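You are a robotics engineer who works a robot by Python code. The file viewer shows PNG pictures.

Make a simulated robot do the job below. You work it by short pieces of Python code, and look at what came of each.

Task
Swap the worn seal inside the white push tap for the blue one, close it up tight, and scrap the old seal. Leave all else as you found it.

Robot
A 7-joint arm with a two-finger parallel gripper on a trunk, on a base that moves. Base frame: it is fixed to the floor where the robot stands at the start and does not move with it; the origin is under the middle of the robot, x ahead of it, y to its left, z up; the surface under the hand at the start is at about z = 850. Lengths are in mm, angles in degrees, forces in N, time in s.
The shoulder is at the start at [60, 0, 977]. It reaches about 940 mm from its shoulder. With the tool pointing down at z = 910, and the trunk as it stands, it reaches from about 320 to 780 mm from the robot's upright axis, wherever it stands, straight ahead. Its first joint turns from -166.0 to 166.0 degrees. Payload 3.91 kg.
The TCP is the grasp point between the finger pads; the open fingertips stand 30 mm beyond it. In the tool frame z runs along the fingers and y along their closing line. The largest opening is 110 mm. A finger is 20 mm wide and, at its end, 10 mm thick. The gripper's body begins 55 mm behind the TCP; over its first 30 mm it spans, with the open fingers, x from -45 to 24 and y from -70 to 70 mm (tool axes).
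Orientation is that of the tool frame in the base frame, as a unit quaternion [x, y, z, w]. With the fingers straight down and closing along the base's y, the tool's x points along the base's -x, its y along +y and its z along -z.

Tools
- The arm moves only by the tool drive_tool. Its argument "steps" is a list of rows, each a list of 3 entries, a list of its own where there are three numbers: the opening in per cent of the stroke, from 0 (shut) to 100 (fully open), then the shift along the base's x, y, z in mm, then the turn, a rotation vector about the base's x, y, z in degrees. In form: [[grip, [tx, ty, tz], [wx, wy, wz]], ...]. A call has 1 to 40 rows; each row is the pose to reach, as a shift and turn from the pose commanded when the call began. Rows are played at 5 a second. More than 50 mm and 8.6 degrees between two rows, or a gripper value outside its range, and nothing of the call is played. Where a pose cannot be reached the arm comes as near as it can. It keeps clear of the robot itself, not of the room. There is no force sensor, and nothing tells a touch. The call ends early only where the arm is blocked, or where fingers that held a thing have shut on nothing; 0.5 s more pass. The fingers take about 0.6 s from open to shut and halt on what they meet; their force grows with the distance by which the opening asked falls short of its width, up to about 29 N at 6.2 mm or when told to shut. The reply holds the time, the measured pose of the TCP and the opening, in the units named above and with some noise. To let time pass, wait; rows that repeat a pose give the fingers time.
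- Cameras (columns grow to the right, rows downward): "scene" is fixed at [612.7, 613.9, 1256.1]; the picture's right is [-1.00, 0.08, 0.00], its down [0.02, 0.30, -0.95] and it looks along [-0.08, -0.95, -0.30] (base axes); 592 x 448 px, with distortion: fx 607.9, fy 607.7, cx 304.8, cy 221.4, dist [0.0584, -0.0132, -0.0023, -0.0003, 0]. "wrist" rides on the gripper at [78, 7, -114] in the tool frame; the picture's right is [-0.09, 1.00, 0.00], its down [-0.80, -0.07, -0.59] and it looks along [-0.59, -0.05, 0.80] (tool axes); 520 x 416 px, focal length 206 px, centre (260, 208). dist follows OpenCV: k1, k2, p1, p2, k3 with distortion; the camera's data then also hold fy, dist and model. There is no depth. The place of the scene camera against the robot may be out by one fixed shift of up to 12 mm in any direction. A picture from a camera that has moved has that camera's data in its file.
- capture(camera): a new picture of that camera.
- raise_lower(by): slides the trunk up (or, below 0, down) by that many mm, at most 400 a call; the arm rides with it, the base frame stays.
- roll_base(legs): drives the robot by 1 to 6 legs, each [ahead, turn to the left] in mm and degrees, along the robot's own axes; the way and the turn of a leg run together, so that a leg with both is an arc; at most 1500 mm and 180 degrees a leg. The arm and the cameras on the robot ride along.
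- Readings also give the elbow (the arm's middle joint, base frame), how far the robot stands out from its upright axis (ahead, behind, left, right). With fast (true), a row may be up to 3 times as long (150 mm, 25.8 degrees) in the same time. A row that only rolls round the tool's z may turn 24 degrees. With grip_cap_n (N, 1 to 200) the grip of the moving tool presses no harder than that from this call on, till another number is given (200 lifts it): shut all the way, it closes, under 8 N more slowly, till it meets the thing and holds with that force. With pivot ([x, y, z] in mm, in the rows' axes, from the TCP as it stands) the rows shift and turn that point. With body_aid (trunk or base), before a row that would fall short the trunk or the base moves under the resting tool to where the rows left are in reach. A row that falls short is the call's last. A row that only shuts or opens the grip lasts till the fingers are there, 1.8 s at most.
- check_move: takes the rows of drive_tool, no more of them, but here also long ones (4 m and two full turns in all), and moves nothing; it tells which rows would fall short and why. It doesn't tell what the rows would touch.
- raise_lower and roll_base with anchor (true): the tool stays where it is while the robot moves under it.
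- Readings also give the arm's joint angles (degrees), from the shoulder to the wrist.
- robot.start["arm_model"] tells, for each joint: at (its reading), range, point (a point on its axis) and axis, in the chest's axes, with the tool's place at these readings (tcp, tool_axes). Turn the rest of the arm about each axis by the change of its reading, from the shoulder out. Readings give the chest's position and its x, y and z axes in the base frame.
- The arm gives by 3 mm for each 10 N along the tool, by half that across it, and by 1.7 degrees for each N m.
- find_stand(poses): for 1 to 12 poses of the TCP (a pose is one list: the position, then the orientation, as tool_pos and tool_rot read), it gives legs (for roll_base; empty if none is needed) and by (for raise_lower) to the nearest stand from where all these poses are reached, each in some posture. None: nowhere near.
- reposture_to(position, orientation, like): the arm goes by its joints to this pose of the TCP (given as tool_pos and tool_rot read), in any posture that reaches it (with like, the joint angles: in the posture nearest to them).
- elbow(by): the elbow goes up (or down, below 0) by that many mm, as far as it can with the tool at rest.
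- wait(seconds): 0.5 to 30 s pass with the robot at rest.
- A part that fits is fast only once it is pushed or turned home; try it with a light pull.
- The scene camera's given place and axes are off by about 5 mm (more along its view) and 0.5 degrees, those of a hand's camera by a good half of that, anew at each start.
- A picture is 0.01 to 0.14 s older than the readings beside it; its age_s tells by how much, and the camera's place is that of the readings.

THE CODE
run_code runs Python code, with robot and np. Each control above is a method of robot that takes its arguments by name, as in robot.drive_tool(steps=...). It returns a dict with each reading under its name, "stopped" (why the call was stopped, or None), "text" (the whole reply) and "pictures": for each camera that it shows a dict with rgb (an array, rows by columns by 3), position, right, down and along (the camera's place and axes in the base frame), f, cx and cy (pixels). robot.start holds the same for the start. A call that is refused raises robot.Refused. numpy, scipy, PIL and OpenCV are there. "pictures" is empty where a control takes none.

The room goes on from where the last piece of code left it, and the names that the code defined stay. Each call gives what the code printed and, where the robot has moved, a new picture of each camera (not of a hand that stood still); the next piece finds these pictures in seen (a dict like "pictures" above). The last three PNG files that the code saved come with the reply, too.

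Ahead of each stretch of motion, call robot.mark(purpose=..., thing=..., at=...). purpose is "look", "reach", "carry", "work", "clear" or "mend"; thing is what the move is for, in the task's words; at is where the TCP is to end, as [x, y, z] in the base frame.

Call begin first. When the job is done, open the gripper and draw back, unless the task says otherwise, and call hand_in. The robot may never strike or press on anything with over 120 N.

Request:
begin()

```text
The code runs in /workdir/runs/start0.
time_s: 0.0
tool_pos: [338.2, -234.3, 1085.0]
tool_rot: [0.0, 1.0, 0.0, 0.0]
opening: 109.9
joint angles: [34.6, -2.9, -5.2, 110.3, -0.3, 72.5, -39.8]
elbow: [70.2, -12.3, 1360.0]
trunk travel left (down, up): [-422.0, 188.0]
robot x, y, heading: [-0.7, 2.1, -0.2]
stands out: [393.0, 250.0, 258.0, 304.0]
chest position: [1.0, 1.0, 977.7]
chest axes: [[1.0, 0.0, 0.0], [0.0, 1.0, 0.0], [0.0, 0.0, 1.0]]
at 0 s; pictures: scene, wrist
```

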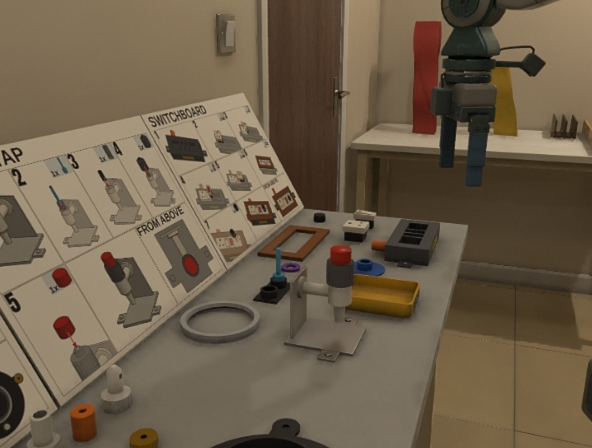

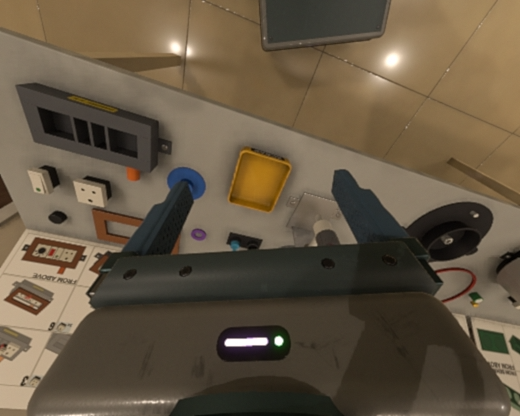

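```python
import numpy as np, cv2
from PIL import Image
print(robot.start.keys())
for k,v in robot.start.items():
    if k!='pictures': print(k, v)
for k,p in robot.start['pictures'].items():
    print(k,{a:b for a,b in p.items() if a!='rgb'})
s=robot.start['pictures']['scene']['rgb']
def up(img,box,f,name):
    x0,y0,x1,y1=box
    Image.fromarray(img[y0:y1,x0:x1]).resize((int((x1-x0)*f),int((y1-y0)*f)),Image.LANCZOS).save(name)
up(s,(0,100,240,400),4,'a.png')
up(s,(220,190,450,370),5,'b.png')
up(robot.start['pictures']['wrist']['rgb'],(140,120,400,280),4,'c.png')
```

```text
dict_keys(['stopped', 'text', 'time_s', 'tool_pos', 'tool_rot', 'opening', 'joint angles', 'elbow', 'trunk travel left (down, up)', 'robot x, y, heading', 'stands out', 'chest position', 'chest axes', 'pictures', 'arm_model'])
stopped None
text time_s: 0.0
tool_pos: [338.2, -234.3, 1085.0]
tool_rot: [0.0, 1.0, 0.0, 0.0]
opening: 109.9
joint angles: [34.6, -2.9, -5.2, 110.3, -0.3, 72.5, -39.8]
elbow: [70.2, -12.3, 1360.0]
trunk travel left (down, up): [-422.0, 188.0]
robot x, y, heading: [-0.7, 2.1, -0.2]
stands out: [393.0, 250.0, 258.0, 304.0]
chest position: [1.0, 1.0, 977.7]
chest axes: [[1.0, 0.0, 0.0], [0.0, 1.0, 0.0], [0.0, 0.0, 1.0]]
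time_s 0.0
tool_pos [338.2, -234.3, 1085.0]
tool_rot [0.0, 1.0, 0.0, 0.0]
opening 109.9
joint angles [34.6, -2.9, -5.2, 110.3, -0.3, 72.5, -39.8]
elbow [70.2, -12.3, 1360.0]
trunk travel left (down, up) [-422.0, 188.0]
robot x, y, heading [-0.7, 2.1, -0.2]
stands out [393.0, 250.0, 258.0, 304.0]
chest position [1.0, 1.0, 977.7]
chest axes [[1.0, 0.0, 0.0], [0.0, 1.0, 0.0], [0.0, 0.0, 1.0]]
arm_model {'at': [34.65, -2.86, -5.23, 110.31, -0.28, 72.54, -39.79], 'range': [[-164.0, 164.0], [-84.0, 118.0], [-147.0, 147.0], [2.0, 147.0], [-164.0, 164.0], [-115.0, 115.0], [-172.0, 172.0]], 'point': [[60.0, 0.0, -159.9], [60.0, 0.0, 0.1], [55.3, 3.2, 113.9], [73.3, -13.4, 381.5], [164.0, -89.2, 383.9], [338.5, -234.5, 312.5], [338.5, -234.5, 242.5]], 'axis': [[0.0, 0.0, -1.0], [0.5686, 0.8226, 0.0], [-0.0411, 0.0284, 0.9988], [0.641, 0.7675, 0.0046], [0.7331, -0.6105, -0.2999], [0.6399, 0.7684, 0.0], [0.0, 0.0, -1.0]], 'slides': [False, False, False, False, False, False, False], 'tcp': [338.5, -234.5, 107.5], 'tool_axes': [[-1.0, 0.0, 0.0], [0.0, 1.0, 0.0], [0.0, 0.0, -1.0]]}
scene {'position': array([ 612.7,  613.9, 1256.1]), 'right': array([-0.9966,  0.0825,  0.    ]), 'down': array([ 0.0249,  0.3012, -0.9532]), 'along': array([-0.0786, -0.95  , -0.3022]), 'f': 607.9, 'cx': 304.8, 'cy': 221.4, 'fy': 607.7, 'dist': array([ 0.0584, -0.0132, -0.0023, -0.0003,  0.    ]), 'model': 'radial', 'age_s': 0.043}
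wrist {'position': array([ 260.3, -227. , 1197.8]), 'right': array([ 0.0885,  0.9961, -0.    ]), 'down': array([ 0.8012, -0.0712,  0.5942]), 'along': array([ 0.5919, -0.0526, -0.8043]), 'f': 206.2, 'cx': 260.0, 'cy': 208.0, 'age_s': 0.044}
at 0 s; pictures: a.png, b.png, c.png
```

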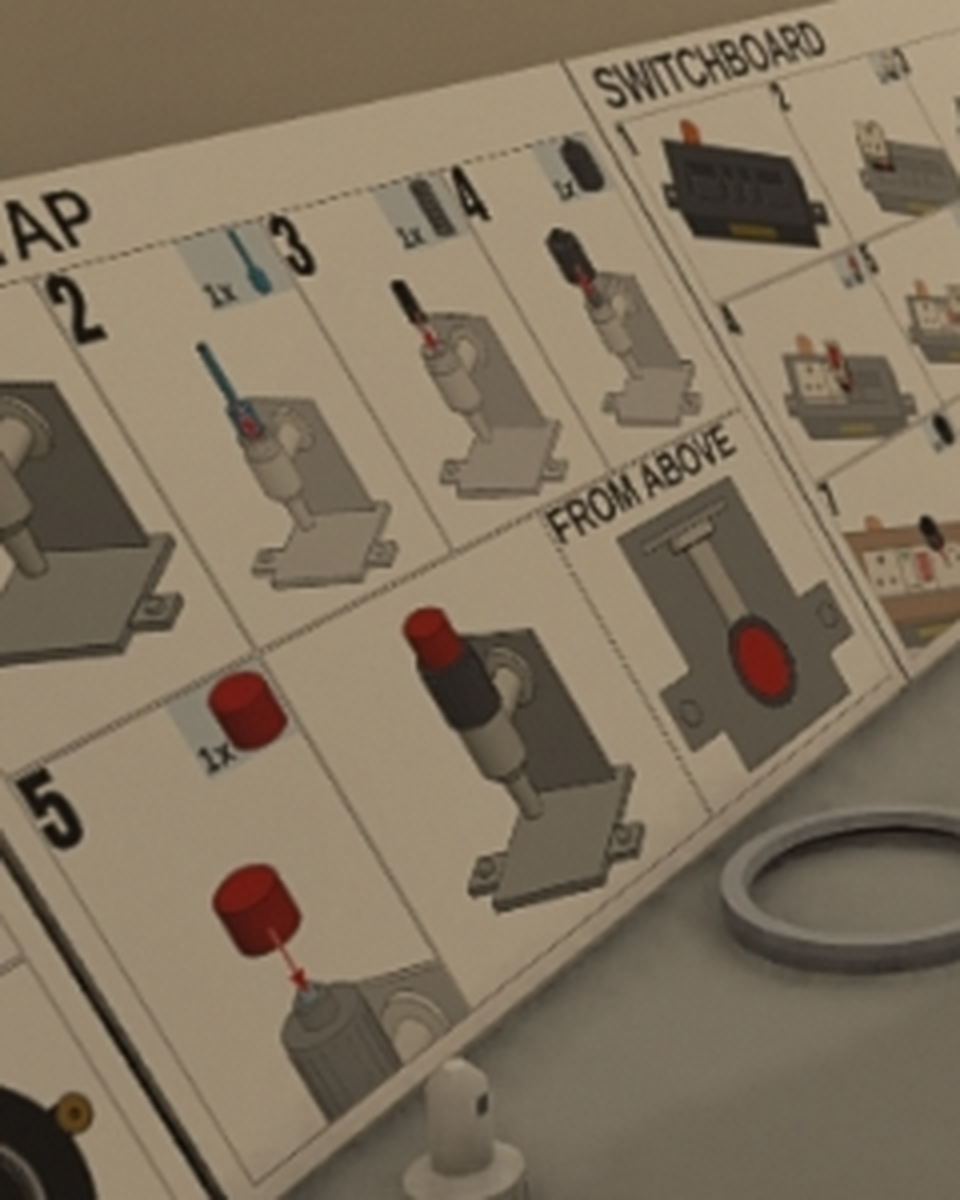

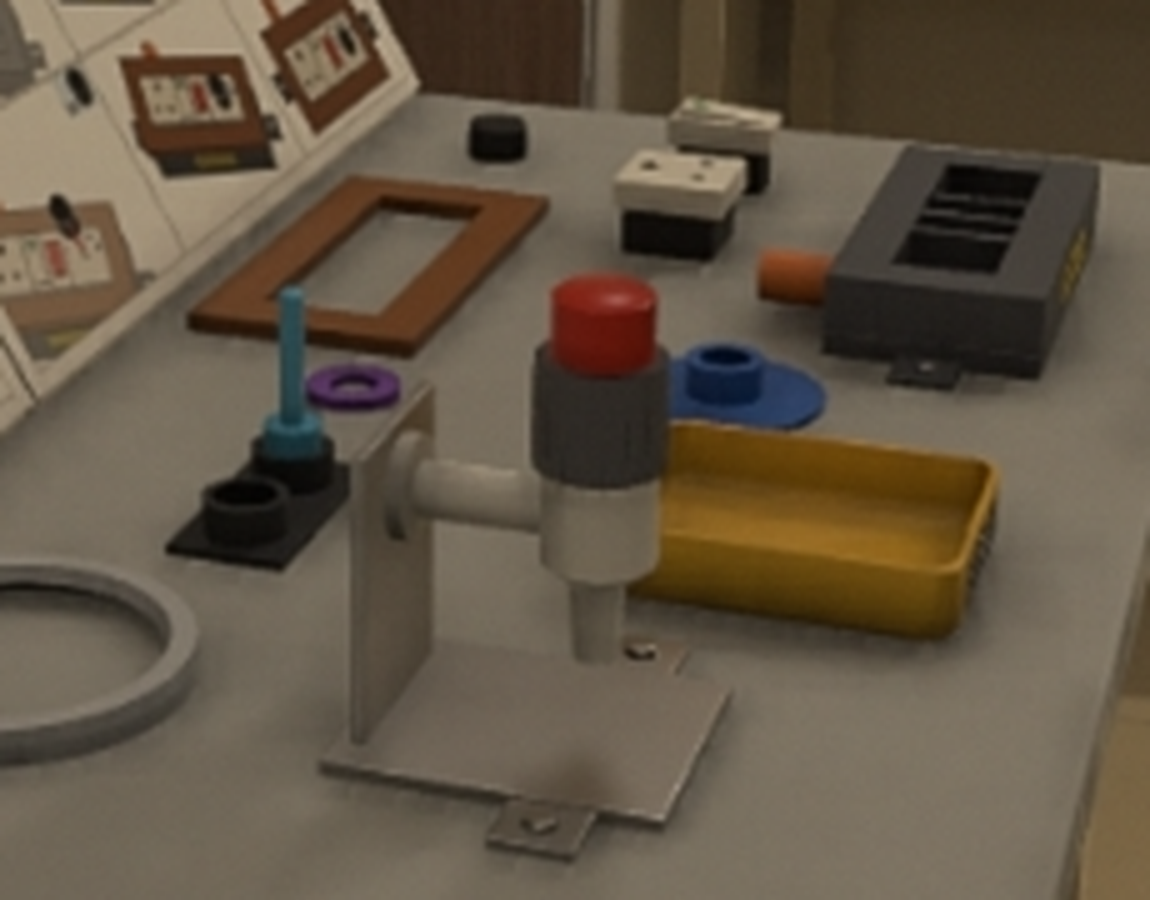

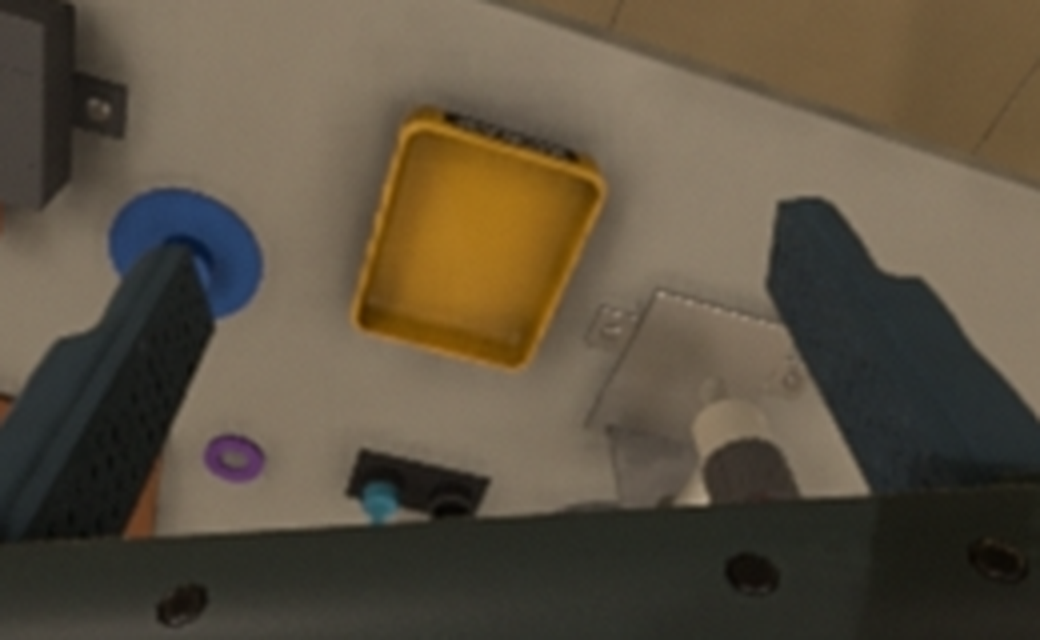

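```python
from scipy.spatial.transform import Rotation as Rot
def cap(cam,n=6):
    ims=[];ps=[]
    for i in range(n):
        r=robot.capture(camera=cam); p=r['pictures'][cam]; ims.append(p['rgb'].astype(float)); ps.append(p)
    p=dict(p); p['rgbf']=np.mean(ims,0); p['rgb']=np.clip(p['rgbf']+.5,0,255).astype(np.uint8)
    for k in ('position','right','down','along'):
        p[k]=np.mean([q[k] for q in ps],0)
    p['r']=r
    return p
def KD(p):
    K=np.array([[p['f'],0,p['cx']],[0,p.get('fy',p['f']),p['cy']],[0,0,1.]])
    return K,np.array(p.get('dist',np.zeros(5)),float)
def Rm(p): return np.array([p['right'],p['down'],p['along']])
def ray(p,uv):
    K,D=KD(p)
    n=cv2.undistortPoints(np.array([[uv]],float),K,D)[0,0]
    d=Rm(p).T@np.array([n[0],n[1],1.]); return np.array(p['position']),d/np.linalg.norm(d)
def proj(p,X):
    K,D=KD(p); X=np.atleast_2d(X).astype(float)
    Xc=(X-p['position'])@Rm(p).T
    return cv2.projectPoints(Xc,np.zeros(3),np.zeros(3),K,D)[0][:,0]
def onz(p,uv,z):
    o,d=ray(p,uv); return o+d*(z-o[2])/d[2]
def tri(obs):
    A=np.zeros((3,3));b=np.zeros(3)
    for p,uv in obs:
        o,d=ray(p,uv);M=np.eye(3)-np.outer(d,d);A+=M;b+=M@o
    X=np.linalg.solve(A,b)
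    return X,[np.round(proj(p,X)[0]-uv,1) for p,uv in obs]
def upg(img,box,f,name,step=10,gain=1.0,pts=None):
    x0,y0,x1,y1=box
    a=cv2.resize(np.clip(img[y0:y1,x0:x1].astype(float)*gain,0,255).astype(np.uint8),None,fx=f,fy=f,interpolation=cv2.INTER_CUBIC)
    a=np.ascontiguousarray(a)
    for x in range((x0//step+1)*step,x1,step):
        X=int((x-x0+.5)*f); cv2.line(a,(X,0),(X,8),(255,255,0),1); cv2.putText(a,str(x),(X-12,20),0,.38,(255,255,0),1)
    for y in range((y0//step+1)*step,y1,step):
        Y=int((y-y0+.5)*f); cv2.line(a,(0,Y),(8,Y),(255,255,0),1); cv2.putText(a,str(y),(10,Y+4),0,.38,(255,255,0),1)
    for x in range((x0//step+1)*step,x1,step):
        for y in range((y0//step+1)*step,y1,step):
            cv2.circle(a,(int((x-x0+.5)*f),int((y-y0+.5)*f)),1,(255,255,0),-1)
    if pts is not None:
        for u,v in pts:
            cv2.circle(a,(int((u-x0+.5)*f),int((v-y0+.5)*f)),1,(0,255,0),-1)
    Image.fromarray(a).save(name)
S0=cap('scene',10);W0=cap('wrist',10)
print(S0['r']['text'])
upg(S0['rgb'],(245,235,385,370),8,'a.png',gain=1.4)
upg(W0['rgb'],(210,135,360,260),7,'b.png',gain=1.3)
up(np.clip(S0['rgbf']*1.4,0,255).astype(np.uint8),(0,125,190,275),6,'c.png')
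```

```text
taken
at 0 s; pictures: a.png, b.png, c.png
```

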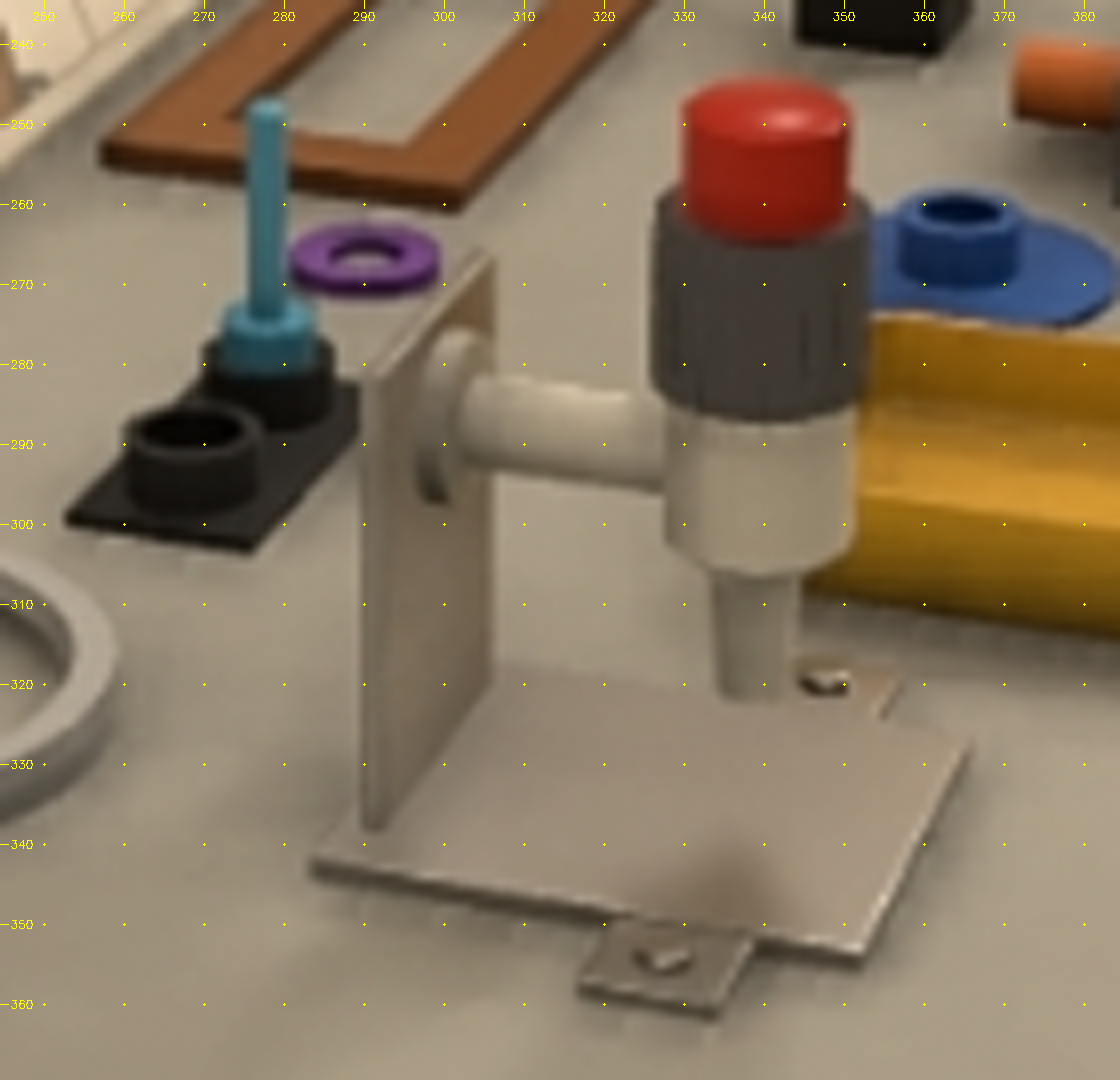

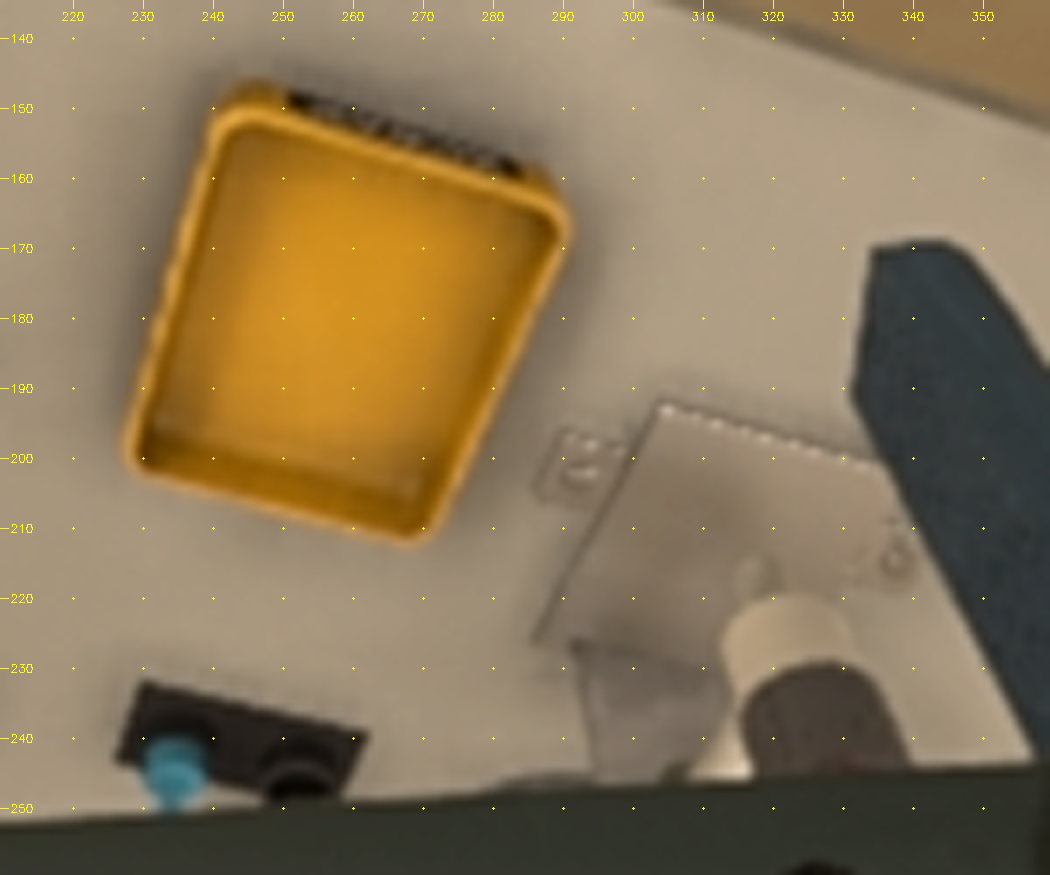

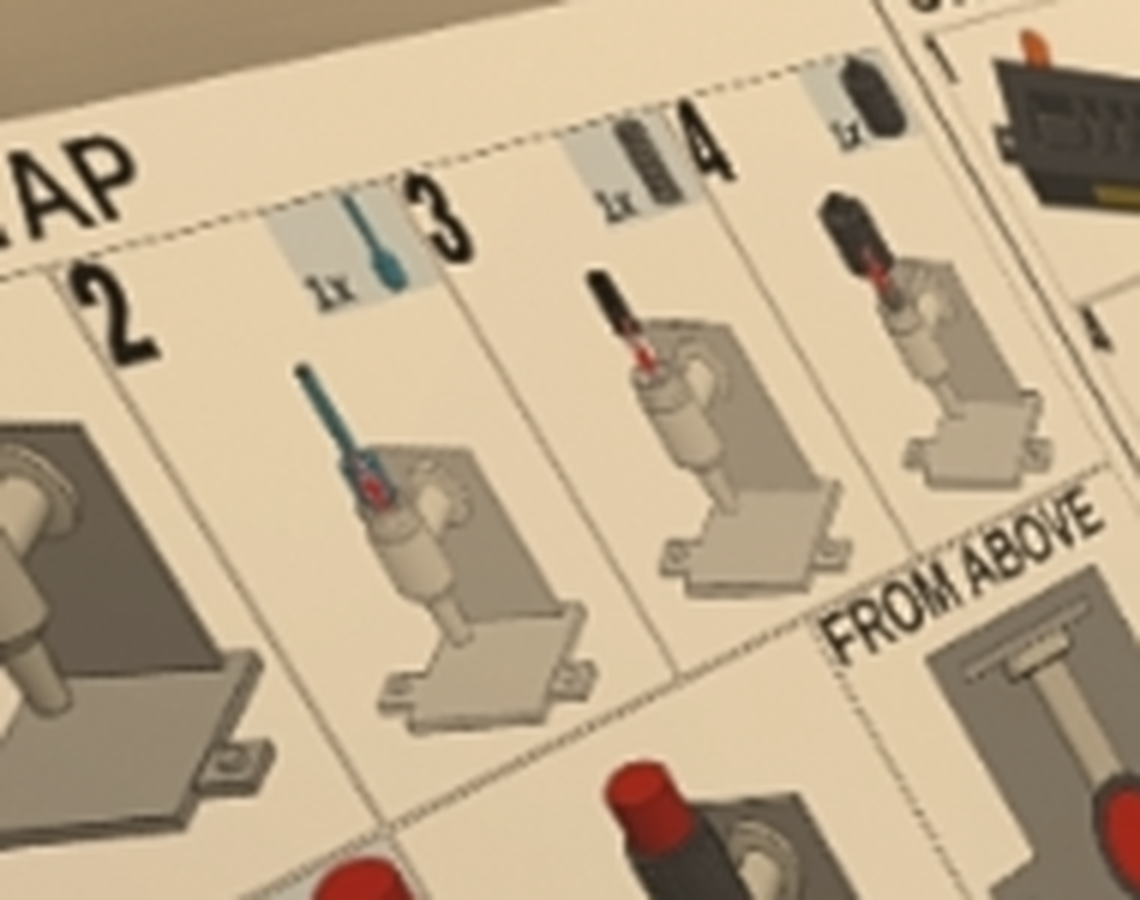

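```python
pairs={'screwR':((347.7,319.6),(292.7,202.3)),
'screwL':((327.4,354.2),(337.3,214.3)),
'plateFR':((366,326.8),(304,192)),
'holderFL':((276,302.5),(262.3,239.3)),
'purple':((290.2,266),(198.7,234.5)),
'sealtop':((278,274),(234.5,246)),
}
for k,(a,b) in pairs.items():
    print(k,*tri([(S0,a),(W0,b)]), onz(S0,a,853).round(1), onz(W0,b,853).round(1))
for k,a in {'plateFL':(352.3,353.7),'plateBL':(283.2,342),'holderBL':(252.6,299),'sock':(268.6,288)}.items(): print(k,onz(S0,a,853))
print(tri([(S0,(339.5,283)),(W0,(325.5,238))]))
upg(W0['rgb'],(0,60,260,270),4,'a.png',gain=1.3,step=20)
upg(S0['rgb'],(250,200,470,330),5,'b.png',gain=1.3,step=20)
upg(W0['rgb'],(260,150,520,416),4,'c.png',gain=1.3,step=20)
```

```text
screwR [ 491.81891183 -179.75086273  858.07785348] [array([-5. , -3.7]), array([ 1.5, -4.3])] [ 484.7 -177.5  853. ] [ 505.6 -181.9  853. ]
screwL [532.20259343 -87.03632706 856.36635274] [array([-5.4, -4. ]), array([ 1.4, -3.9])] [525.7 -82.3 853. ] [545.2 -87.2 853. ]
plateFR [ 469.78513624 -157.74301662  856.87623827] [array([-5.8, -3.8]), array([ 1.7, -4.7])] [ 462.2 -153.3  853. ] [ 482.7 -159.9  853. ]
holderFL [ 591.20854625 -249.00882035  856.96260281] [array([-3.3, -3.7]), array([ 0.9, -3.2])] [ 586.3 -243.9  853. ] [ 605.3 -252.3  853. ]
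purple [ 560.27493699 -387.60505268  861.31228549] [array([-2.6, -3.1]), array([ 1. , -3.1])] [ 555.5 -393.3  853. ] [ 577.  -396.5  853. ]
sealtop [ 584.74229894 -309.94144361  879.07664921] [array([-2.8, -3.4]), array([ 0.9, -3.2])] [ 578.6 -358.   853. ] [ 621.9 -320.7  853. ]
plateFL [493.27881126 -80.93303359 853.        ]
plateBL [ 581.25519379 -119.1385316   853.        ]
holderBL [ 622.28323277 -259.72157843  853.        ]
sock [ 596.28948038 -299.94936866  853.        ]
(array([ 512.263305  , -133.73542401,  938.31935553]), [array([-6. , -5.5]), array([ 1.8, -6. ])])
at 0 s; pictures: a.png, b.png, c.png
```

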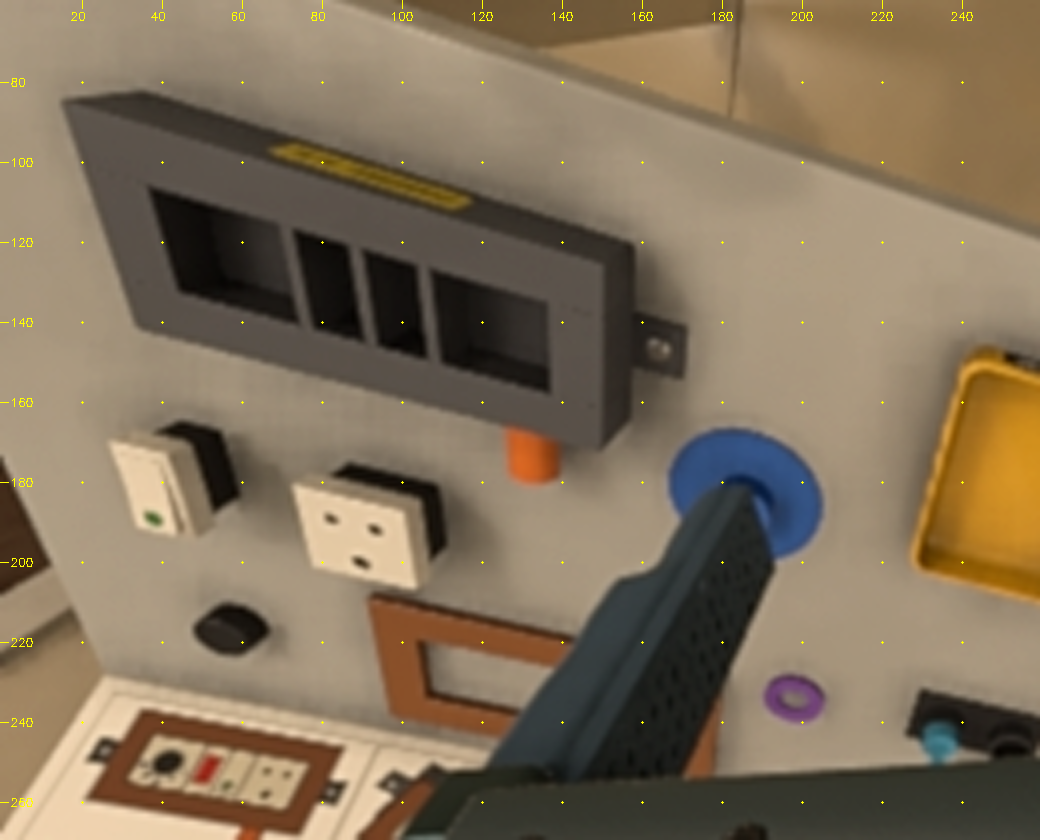

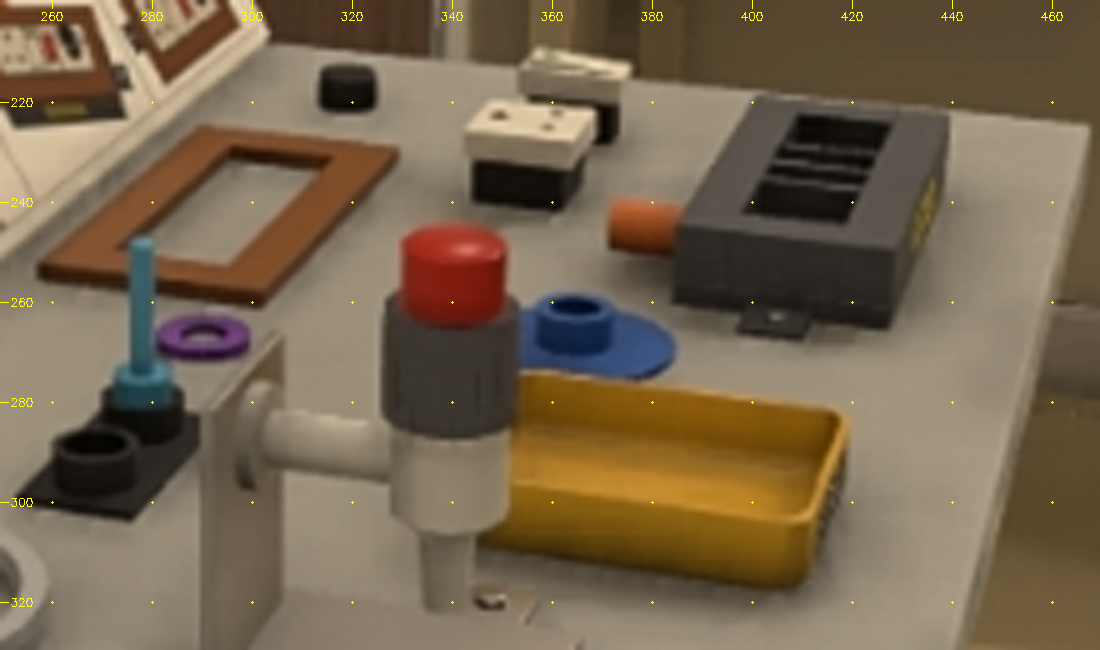

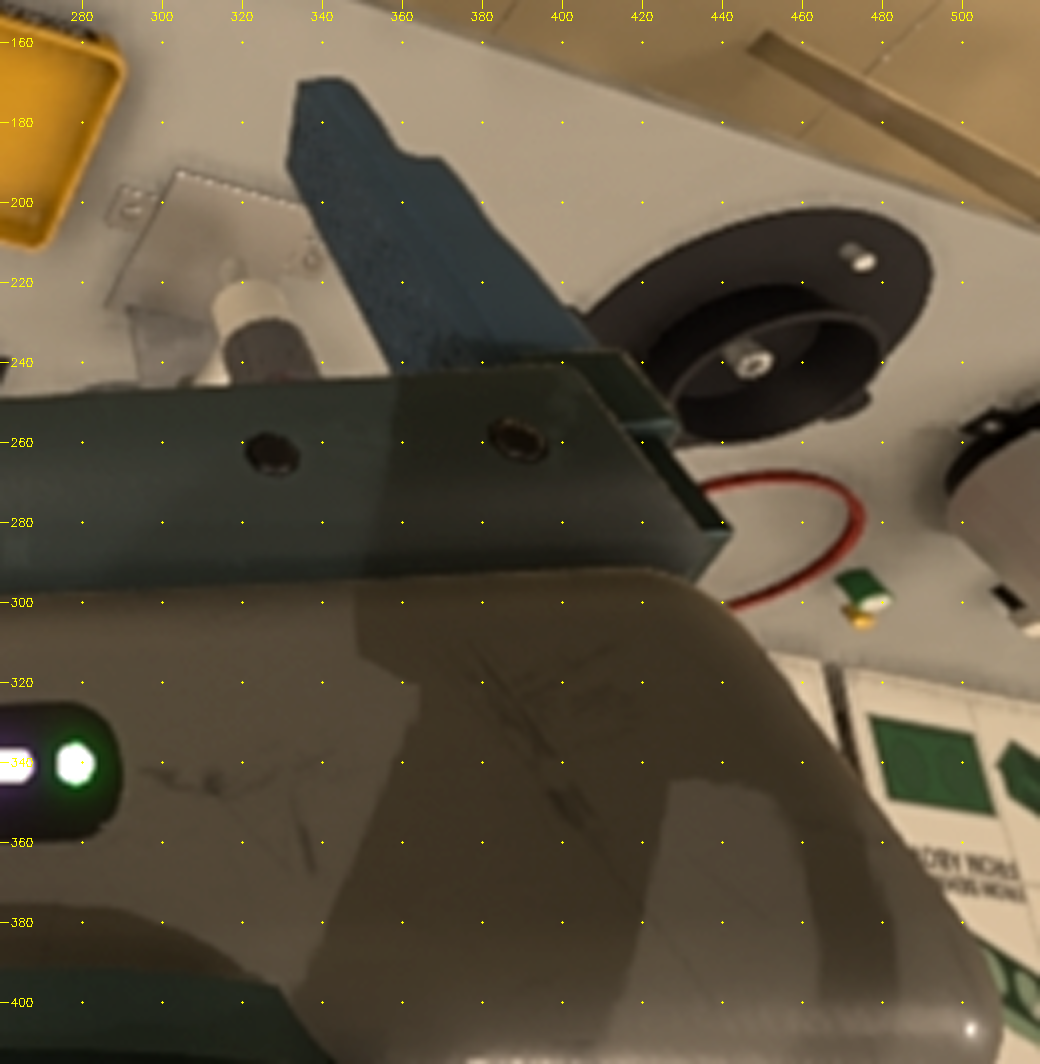

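```python
T0=np.array(robot.start['tool_pos']);R0=Rot.from_quat(robot.start['tool_rot'])
tips=[[x,y,z] for x in(-10,10) for y in (-65,-55,55,65) for z in (30,0)]+[[x,y,-55] for x in(-45,24) for y in (-70,70)]
P=T0+R0.apply(tips)
upg(S0['rgb'],(420,70,520,200),8,'a.png',gain=1.8,pts=proj(S0,P))
upg(W0['rgb'],(80,150,260,310),6,'b.png',gain=1.8,pts=proj(W0,P))
upg(W0['rgb'],(290,150,450,310),6,'c.png',gain=1.8,pts=proj(W0,P))
for t,a,b in zip(tips,proj(S0,P),proj(W0,P)): print(t,a.round(1),b.round(1))
print(S0['r'].keys(), W0['position'])
```

```text
[-10, -65, 30] [425.7 163.6] [182.4 196.8]
[-10, -65, 0] [427.  144.4] [169.6 220. ]
[-10, -55, 30] [427.5 164.9] [194.2 195.9]
[-10, -55, 0] [428.8 145.6] [183.4 219.1]
[-10, 55, 30] [449.6 182. ] [329.4 185.6]
[-10, 55, 0] [451.2 160.4] [341.3 208. ]
[-10, 65, 30] [451.8 183.8] [342.1 184.7]
[-10, 65, 0] [453.6 162. ] [356.3 207. ]
[10, -65, 30] [438.4 163.3] [174.3 175.2]
[10, -65, 0] [439.8 144.2] [159.  196.6]
[10, -55, 30] [440.3 164.7] [187.  174.1]
[10, -55, 0] [441.7 145.3] [173.9 195.4]
[10, 55, 30] [463.9 181.7] [332.4 162.2]
[10, 55, 0] [465.8 160.1] [345.9 182.3]
[10, 65, 30] [466.4 183.4] [346.1 161.1]
[10, 65, 0] [468.3 161.6] [362.4 181. ]
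[-45, -70, -55] [405.7 108.1] [149.4 324.4]
[-45, 70, -55] [431.6 121.6] [390.4 314.1]
[24, -70, -55] [450.5 107.4] [ 79.4 243.9]
[24, 70, -55] [483.8 120.6] [444.6 220. ]
dict_keys(['stopped', 'text', 'taken', 'pictures']) [ 260.3 -227.  1197.8]
at 0 s; pictures: a.png, b.png, c.png
```

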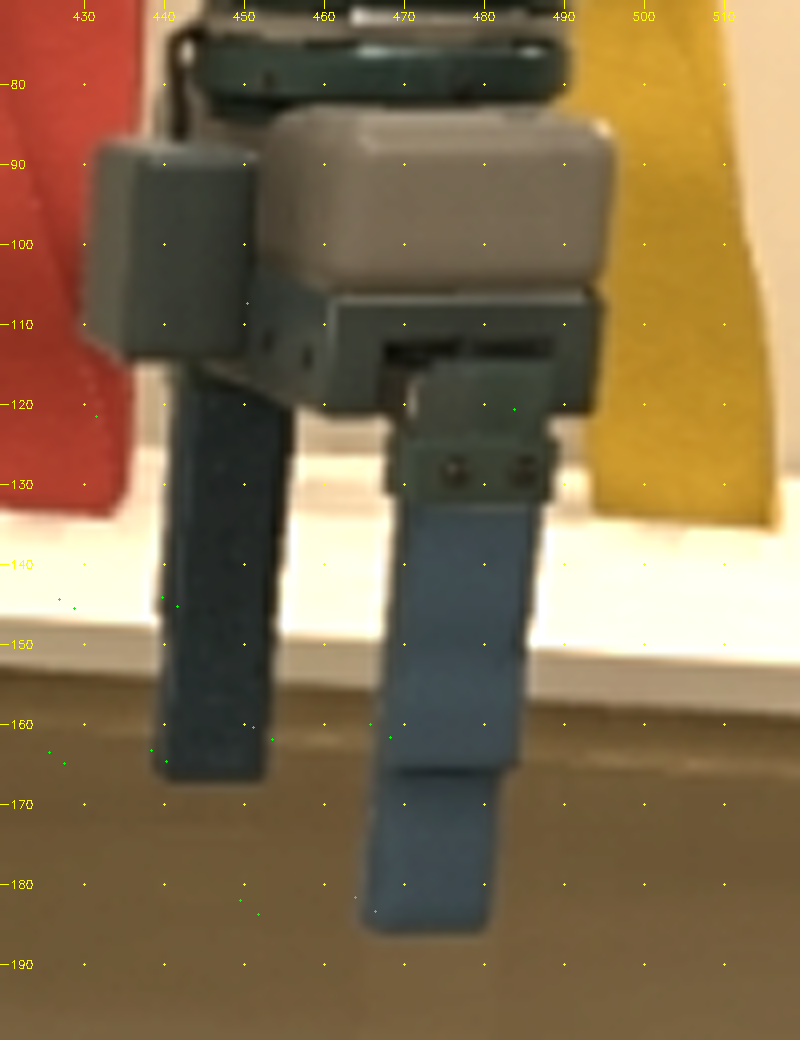

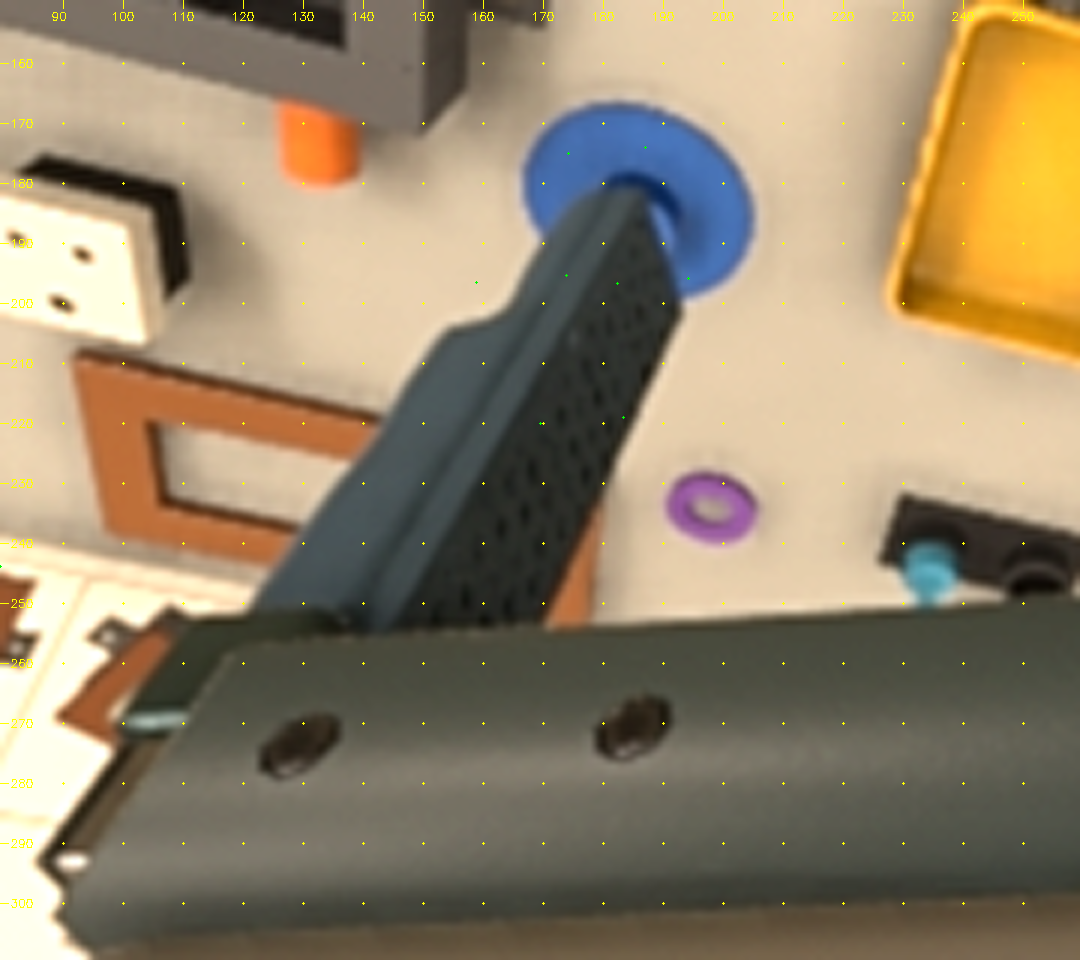

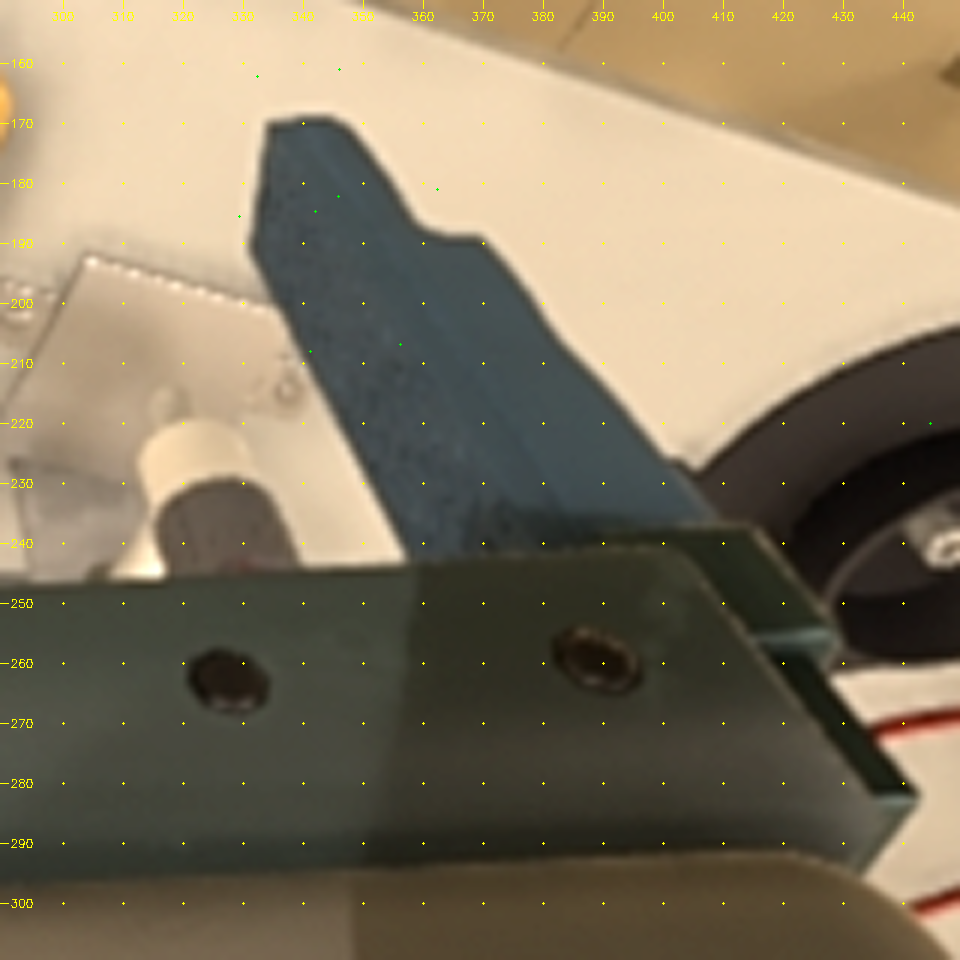

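```python
from scipy.optimize import least_squares
Wn={'pos':R0.inv().apply(W0['position']-T0),'R':Rm(W0)@R0.as_matrix()}
print(Wn)
def orth(M):
    u,s,vt=np.linalg.svd(M);return u@vt
def scam(x):
    p={k:S0[k] for k in('f','fy','cx','cy','dist')}
    M=orth(Rm(S0))@Rot.from_rotvec(np.radians(x[3:6])).as_matrix().T
    p['position']=S0['position']+x[:3];p['right'],p['down'],p['along']=M;return p
def wcam(x,W):
    # correction in the camera's own axes
    p={k:W[k] for k in('f','cx','cy')}
    M0=orth(Rm(W))
    M=Rot.from_rotvec(np.radians(x[9:12])).as_matrix()@M0
    p['position']=W['position']+M0.T@x[6:9];p['right'],p['down'],p['along']=M;return p
def toolpose(W):
    Rt=orth(orth(Rm(W)).T@Wn['R']); return W['position']-Rt@Wn['pos'],Rt
views={'W0':W0}
L={ # landmark: {view:uv}
'screwR':{'S':(347.7,319.6),'W0':(292.5,202.0)},
'screwL':{'S':(327.4,354.2),'W0':(337.3,214.3)},
'plateFR':{'S':(366,326.8),'W0':(304,192.3)},
'holderFL':{'S':(276,302.3),'W0':(262.3,239.3)},
'purple':{'S':(290.2,266),'W0':(198.0,234.5)},
'sbscrew':{'S':(404.7,263.0),'W0':(164,146.3)},
'sbA':{'S':(428.8,249.3),'W0':(150.3,125.5)},
'sbB':{'S':(384.6,245.5),'W0':(149.3,171.8)},
'sbC':{'S':(439.6,222.2),'W0':(15,84.6)},
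'sbD':{'S':(401.3,218.8),'W0':(33.7,141.3)},
'frame':{'S':(329.6,229),'W0':(91.7,209)},
'h1':{'S':(349.4,222.7),'W0':(89.7,200)},
'h2':{'S':(359.2,225),'W0':(93.2,191.8)},
'h3':{'S':(361.2,222.2),'W0':(82.3,189)},
}
FW=[((10,-55,30),(186,180.5)),((-10,-55,30),(193,201.5)),((10,55,30),(334,169.8)),((-10,55,30),(331.2,191))]
FS=[('W0',(10,-55,30),(452.8,167.2)),('W0',(-10,55,30),(464.6,184.5)),('W0',(9.5,64,30),(480.4,186))]
X12=np.zeros(12);LP={}
def camof(x,v): return scam(x) if v=='S' else wcam(x,views[v])
def bundle(verbose=True):
    global X12,LP
    names=list(L)
    p0=np.concatenate([X12]+[tri([(camof(X12,v),uv) for v,uv in L[n].items()])[0] for n in names])
    def res(x,show=False):
        cams={v:camof(x,v) for v in ['S']+list(views)}
        r=[x[:3]/9,x[3:6]/.5,x[6:9]/3,x[9:12]/.3]
        for i,n in enumerate(names):
            X=x[12+3*i:15+3*i]
            e=[(proj(cams[v],X)[0]-uv) for v,uv in L[n].items()]
            r+=[a/.4 for a in e]
            if show: print(n,X.round(1),[a.round(1).tolist() for a in e])
        T,Rt=toolpose(W0)
        for t,uv in FW:
            e=proj(cams['W0'],T+Rt@np.array(t))[0]-uv; r.append(e/1.0)
            if show: print('FW',e.round(1))
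        for v,t,uv in FS:
            T,Rt=toolpose(views[v]); e=proj(cams['S'],T+Rt@np.array(t))[0]-uv; r.append(e/.5)
            if show: print('FS',v,e.round(1))
        return np.concatenate(r)
    s=least_squares(res,p0,loss='soft_l1',f_scale=2,x_scale='jac')
    X12=s.x[:12];LP={n:s.x[12+3*i:15+3*i] for i,n in enumerate(names)}
    if verbose: res(s.x,True)
    C=np.linalg.inv(s.jac.T@s.jac)
    print(X12.round(2),np.sqrt(np.diag(C))[:15].round(2))
bundle()
SC=scam(X12)
ax=(LP['screwR']+LP['screwL'])/2;print(ax)
print(tri([(SC,(339.5,283)),(wcam(X12,W0),(325.5,238))]))
```

```text
{'pos': array([  77.9,    7.3, -112.8]), 'R': array([[-0.0885,  0.9961,  0.    ],
       [-0.8012, -0.0712, -0.5942],
       [-0.5919, -0.0526,  0.8043]])}
screwR [ 499.2 -183.6  854.3] [[0.1, 0.1], [-0.1, 0.2]]
screwL [539.5 -89.6 853.3] [[0.1, 0.0], [-0.0, 0.1]]
plateFR [ 476.9 -161.2  854.1] [[-0.2, -0.1], [0.1, -0.4]]
holderFL [ 600.6 -252.6  851.8] [[0.0, 0.0], [-0.0, 0.1]]
purple [ 570.8 -396.4  854. ] [[0.1, 0.1], [-0.0, 0.1]]
sbscrew [ 365.  -397.6  855.6] [[-0.0, -0.0], [0.0, -0.0]]
sbA [ 324.7 -392.2  883.2] [[-0.0, -0.0], [0.0, -0.0]]
sbB [ 397.3 -425.8  879.6] [[-0.1, -0.1], [0.1, -0.2]]
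sbC [ 260.  -545.8  884. ] [[0.1, 0.0], [-0.0, 0.1]]
sbD [ 331.4 -577.7  882.6] [[-0.1, -0.1], [0.0, -0.1]]
frame [ 478.  -591.1  857.6] [[0.0, 0.0], [-0.0, 0.0]]
h1 [ 442.2 -556.8  881.8] [[0.1, 0.1], [-0.0, 0.1]]
h2 [ 425.3 -539.3  882.5] [[-0.0, -0.0], [0.0, -0.0]]
h3 [ 418.3 -555.1  882.9] [[0.1, 0.2], [-0.0, 0.2]]
FW [ 0.3 -0.3]
FW [0.7 0.3]
FW [-0.3 -1.3]
FW [-0.6  0.7]
FS W0 [ 0.5 -0.3]
FS W0 [-0.6  0.1]
FS W0 [0.1 0.1]
[15.23 -9.54 -2.2  -0.    0.7   0.27  0.07 -5.5   2.12  0.18  0.09  0.05] [4.84 7.83 4.72 0.24 0.32 0.23 0.9  0.92 1.02 0.28 0.26 0.2  1.94 1.42
 2.48]
[ 519.34785343 -136.60927016  853.77653999]
(array([ 521.42361554, -135.47192747,  934.26538707]), [array([-1. , -0.9]), array([ 0.3, -1. ])])
at 0 s; pictures: none, as the robot has not moved
```

```python
def onaxis(p,uv,xy):
    o,d=ray(p,uv); t=((np.array(xy[:2])-o[:2])@d[:2])/(d[:2]@d[:2]); return o+t*d
for k,uv in {'btn top':(340.4,248.6),'btn bot':(340.2,260.8),'cap top':(340,260.5),'cap bot':(339.5,282.2),'body bot':(339.4,301.5),'spout':(338.4,320.5),'btnL':(329.8,253),'btnR':(350.8,253),'capL':(326,272),'capR':(353.4,272)}.items():
    print(k,onaxis(SC,uv,(520,-136)).round(1))
for k,uv in {'stemtop':(278,248),'sealtop':(278.1,274),'sock':(278.2,278.6),'sockbot':(278.2,285.3)}.items():
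    print(k,onaxis(SC,uv,(594,-316)).round(1))
print(onz(SC,(278.2,285.3),853),onz(SC,(268.7,295.4),853))

def yawR(yaw): return Rot.from_euler('z',yaw,degrees=True)*Rot.from_quat([0,1,0,0])
cmd={'p':np.array([338.3,-234.4,1085.0]),'yaw':0.,'g':100.}
last=robot.start
def show(r):
    R=Rot.from_quat(r['tool_rot'])*Rot.from_quat([0,1,0,0]).inv()
    print('t',r['time_s'],'pos',r['tool_pos'],'ypr',R.as_euler('zyx',degrees=True).round(2),'open',r['opening'],'j',r['joint angles'],'stop',r['stopped'],'| cmd',cmd['p'].round(1),round(cmd['yaw'],1))
def plan(wps,speed=40,rate=8,ease=True):
    """wps: list of (pos,yaw,grip%) ; a rounded, eased path through them"""
    P=[np.r_[cmd['p'],cmd['yaw'],cmd['g']]]
    for p,y,g in wps:
        q=P[-1].copy()
        if p is not None:q[:3]=p
        if y is not None:q[3]=y
        if g is not None:q[4]=g
        P.append(q)
    P=np.array(P)
    d=np.maximum(np.maximum(np.linalg.norm(np.diff(P[:,:3],axis=0),axis=1)/speed,abs(np.diff(P[:,3]))/rate),1e-3)
    s=np.r_[0,np.cumsum(d)]
    n=int(np.ceil(s[-1]))
    if ease and s[-1]>1.2:
        w=np.r_[.5,np.ones(n-1),.5]
    else: w=np.ones(n)
    u=np.cumsum(w)/w.sum()*s[-1]
    return np.array([np.interp(u,s,P[:,i]) for i in range(5)]).T
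def rows(Q): return [[float(q[4]),[float(a) for a in q[:3]-cmd['p']],[0.,0.,float(q[3]-cmd['yaw'])]] for q in Q]
def run(Q,**kw):
    global last
    r=robot.drive_tool(steps=rows(Q),**kw); last=r
    cmd['p']=Q[-1][:3].copy();cmd['yaw']=float(Q[-1][3]);cmd['g']=float(Q[-1][4])
    show(r)
    if r['stopped']: print(r['text'])
    return r
def go(wps,speed=40,rate=8,**kw): return run(plan(wps,speed,rate),**kw)
print(robot.check_move(steps=rows(plan([((520,-136,1060),-23,55)])))['text'])
```

```text
btn top [ 520.2 -136.   981.3]
btn bot [ 520.  -136.   964.3]
cap top [ 520.2 -136.   964.7]
cap bot [ 520.  -136.   933.8]
body bot [ 519.3 -135.9  905.8]
spout [ 519.8 -136.   877.5]
btnL [ 533.8 -137.7  974.8]
btnR [ 506.6 -133.8  975.8]
capL [ 538.1 -138.2  947.9]
capR [ 502.4 -133.   949.3]
stemtop [ 595.3 -316.   917.7]
sealtop [ 595.2 -316.   872.6]
sock [ 595.  -316.   864.5]
sockbot [ 595.  -316.   852.6]
[ 595.05760457 -315.08852936  853.        ] [ 611.42373544 -276.23082283  853.        ]
every row is in reach
at 0 s; pictures: scene, wrist
```

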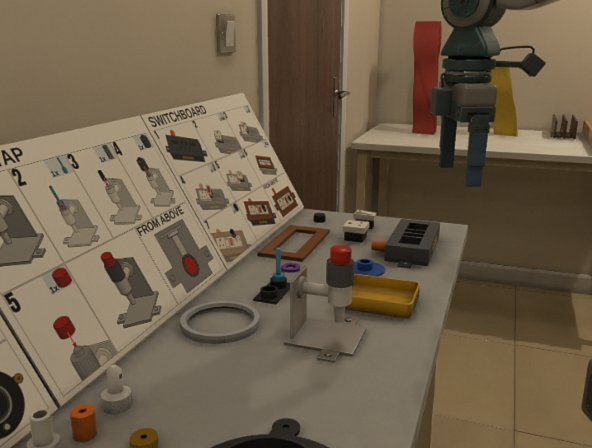

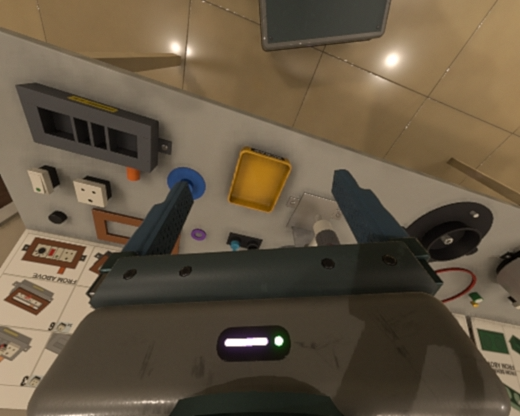

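```python
robot.mark(purpose="reach",thing="red button of the push tap",at=[520,-136,998])
r=go([((440,-179,1080),-4,72),((500,-147,1062),-6.5,55),((520,-136,1035),-7,50)])
SV={}
def snap(name,n=6):
    views[name]=cap('wrist',n);SV[name]=cap('scene',n)
    T,Rt=toolpose(views[name]);print(name,T.round(2),(Rot.from_matrix(Rt)*Rot.from_quat([0,1,0,0]).inv()).as_euler('zyx',degrees=True).round(2))
    return views[name],SV[name]
W1,S1=snap('W1')
print(r['text'])
upg(S1['rgb'],(290,170,390,310),8,'a.png',gain=1.5)
upg(W1['rgb'],(60,40,380,280),3.5,'b.png',gain=1.3,step=20)
upg(W1['rgb'],(195,85,335,225),8,'c.png',gain=1.3)
```

```text
t 1.9 pos [520.5, -136.4, 1032.7] ypr [-6.88 -0.13  0.22] open 54.9 j [20.3, 16.0, 4.6, 95.6, -1.1, 68.4, -8.6] stop None | cmd [ 520. -136. 1035.] -7.0
W1 [ 519.66 -136.74 1033.57] [-6.83 -0.09  0.19]
time_s: 1.9
tool_pos: [520.5, -136.4, 1032.7]
tool_rot: [0.06, 0.998, 0.002, 0.001]
opening: 54.9
joint angles: [20.3, 16.0, 4.6, 95.6, -1.1, 68.4, -8.6]
elbow: [194.2, -47.6, 1333.0]
joints allow a turn about the tool's z of: [190.0, -170.0]
trunk travel left (down, up): [-422.0, 188.0]
robot x, y, heading: [-0.7, 2.1, -0.2]
stands out: [569.0, 250.0, 258.0, 258.0]
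chest position: [1.0, 1.0, 977.7]
chest axes: [[1.0, 0.0, 0.0], [0.0, 1.0, 0.0], [0.0, 0.0, 1.0]]
at 2 s; pictures: scene, wrist, a.png, b.png, c.png
```

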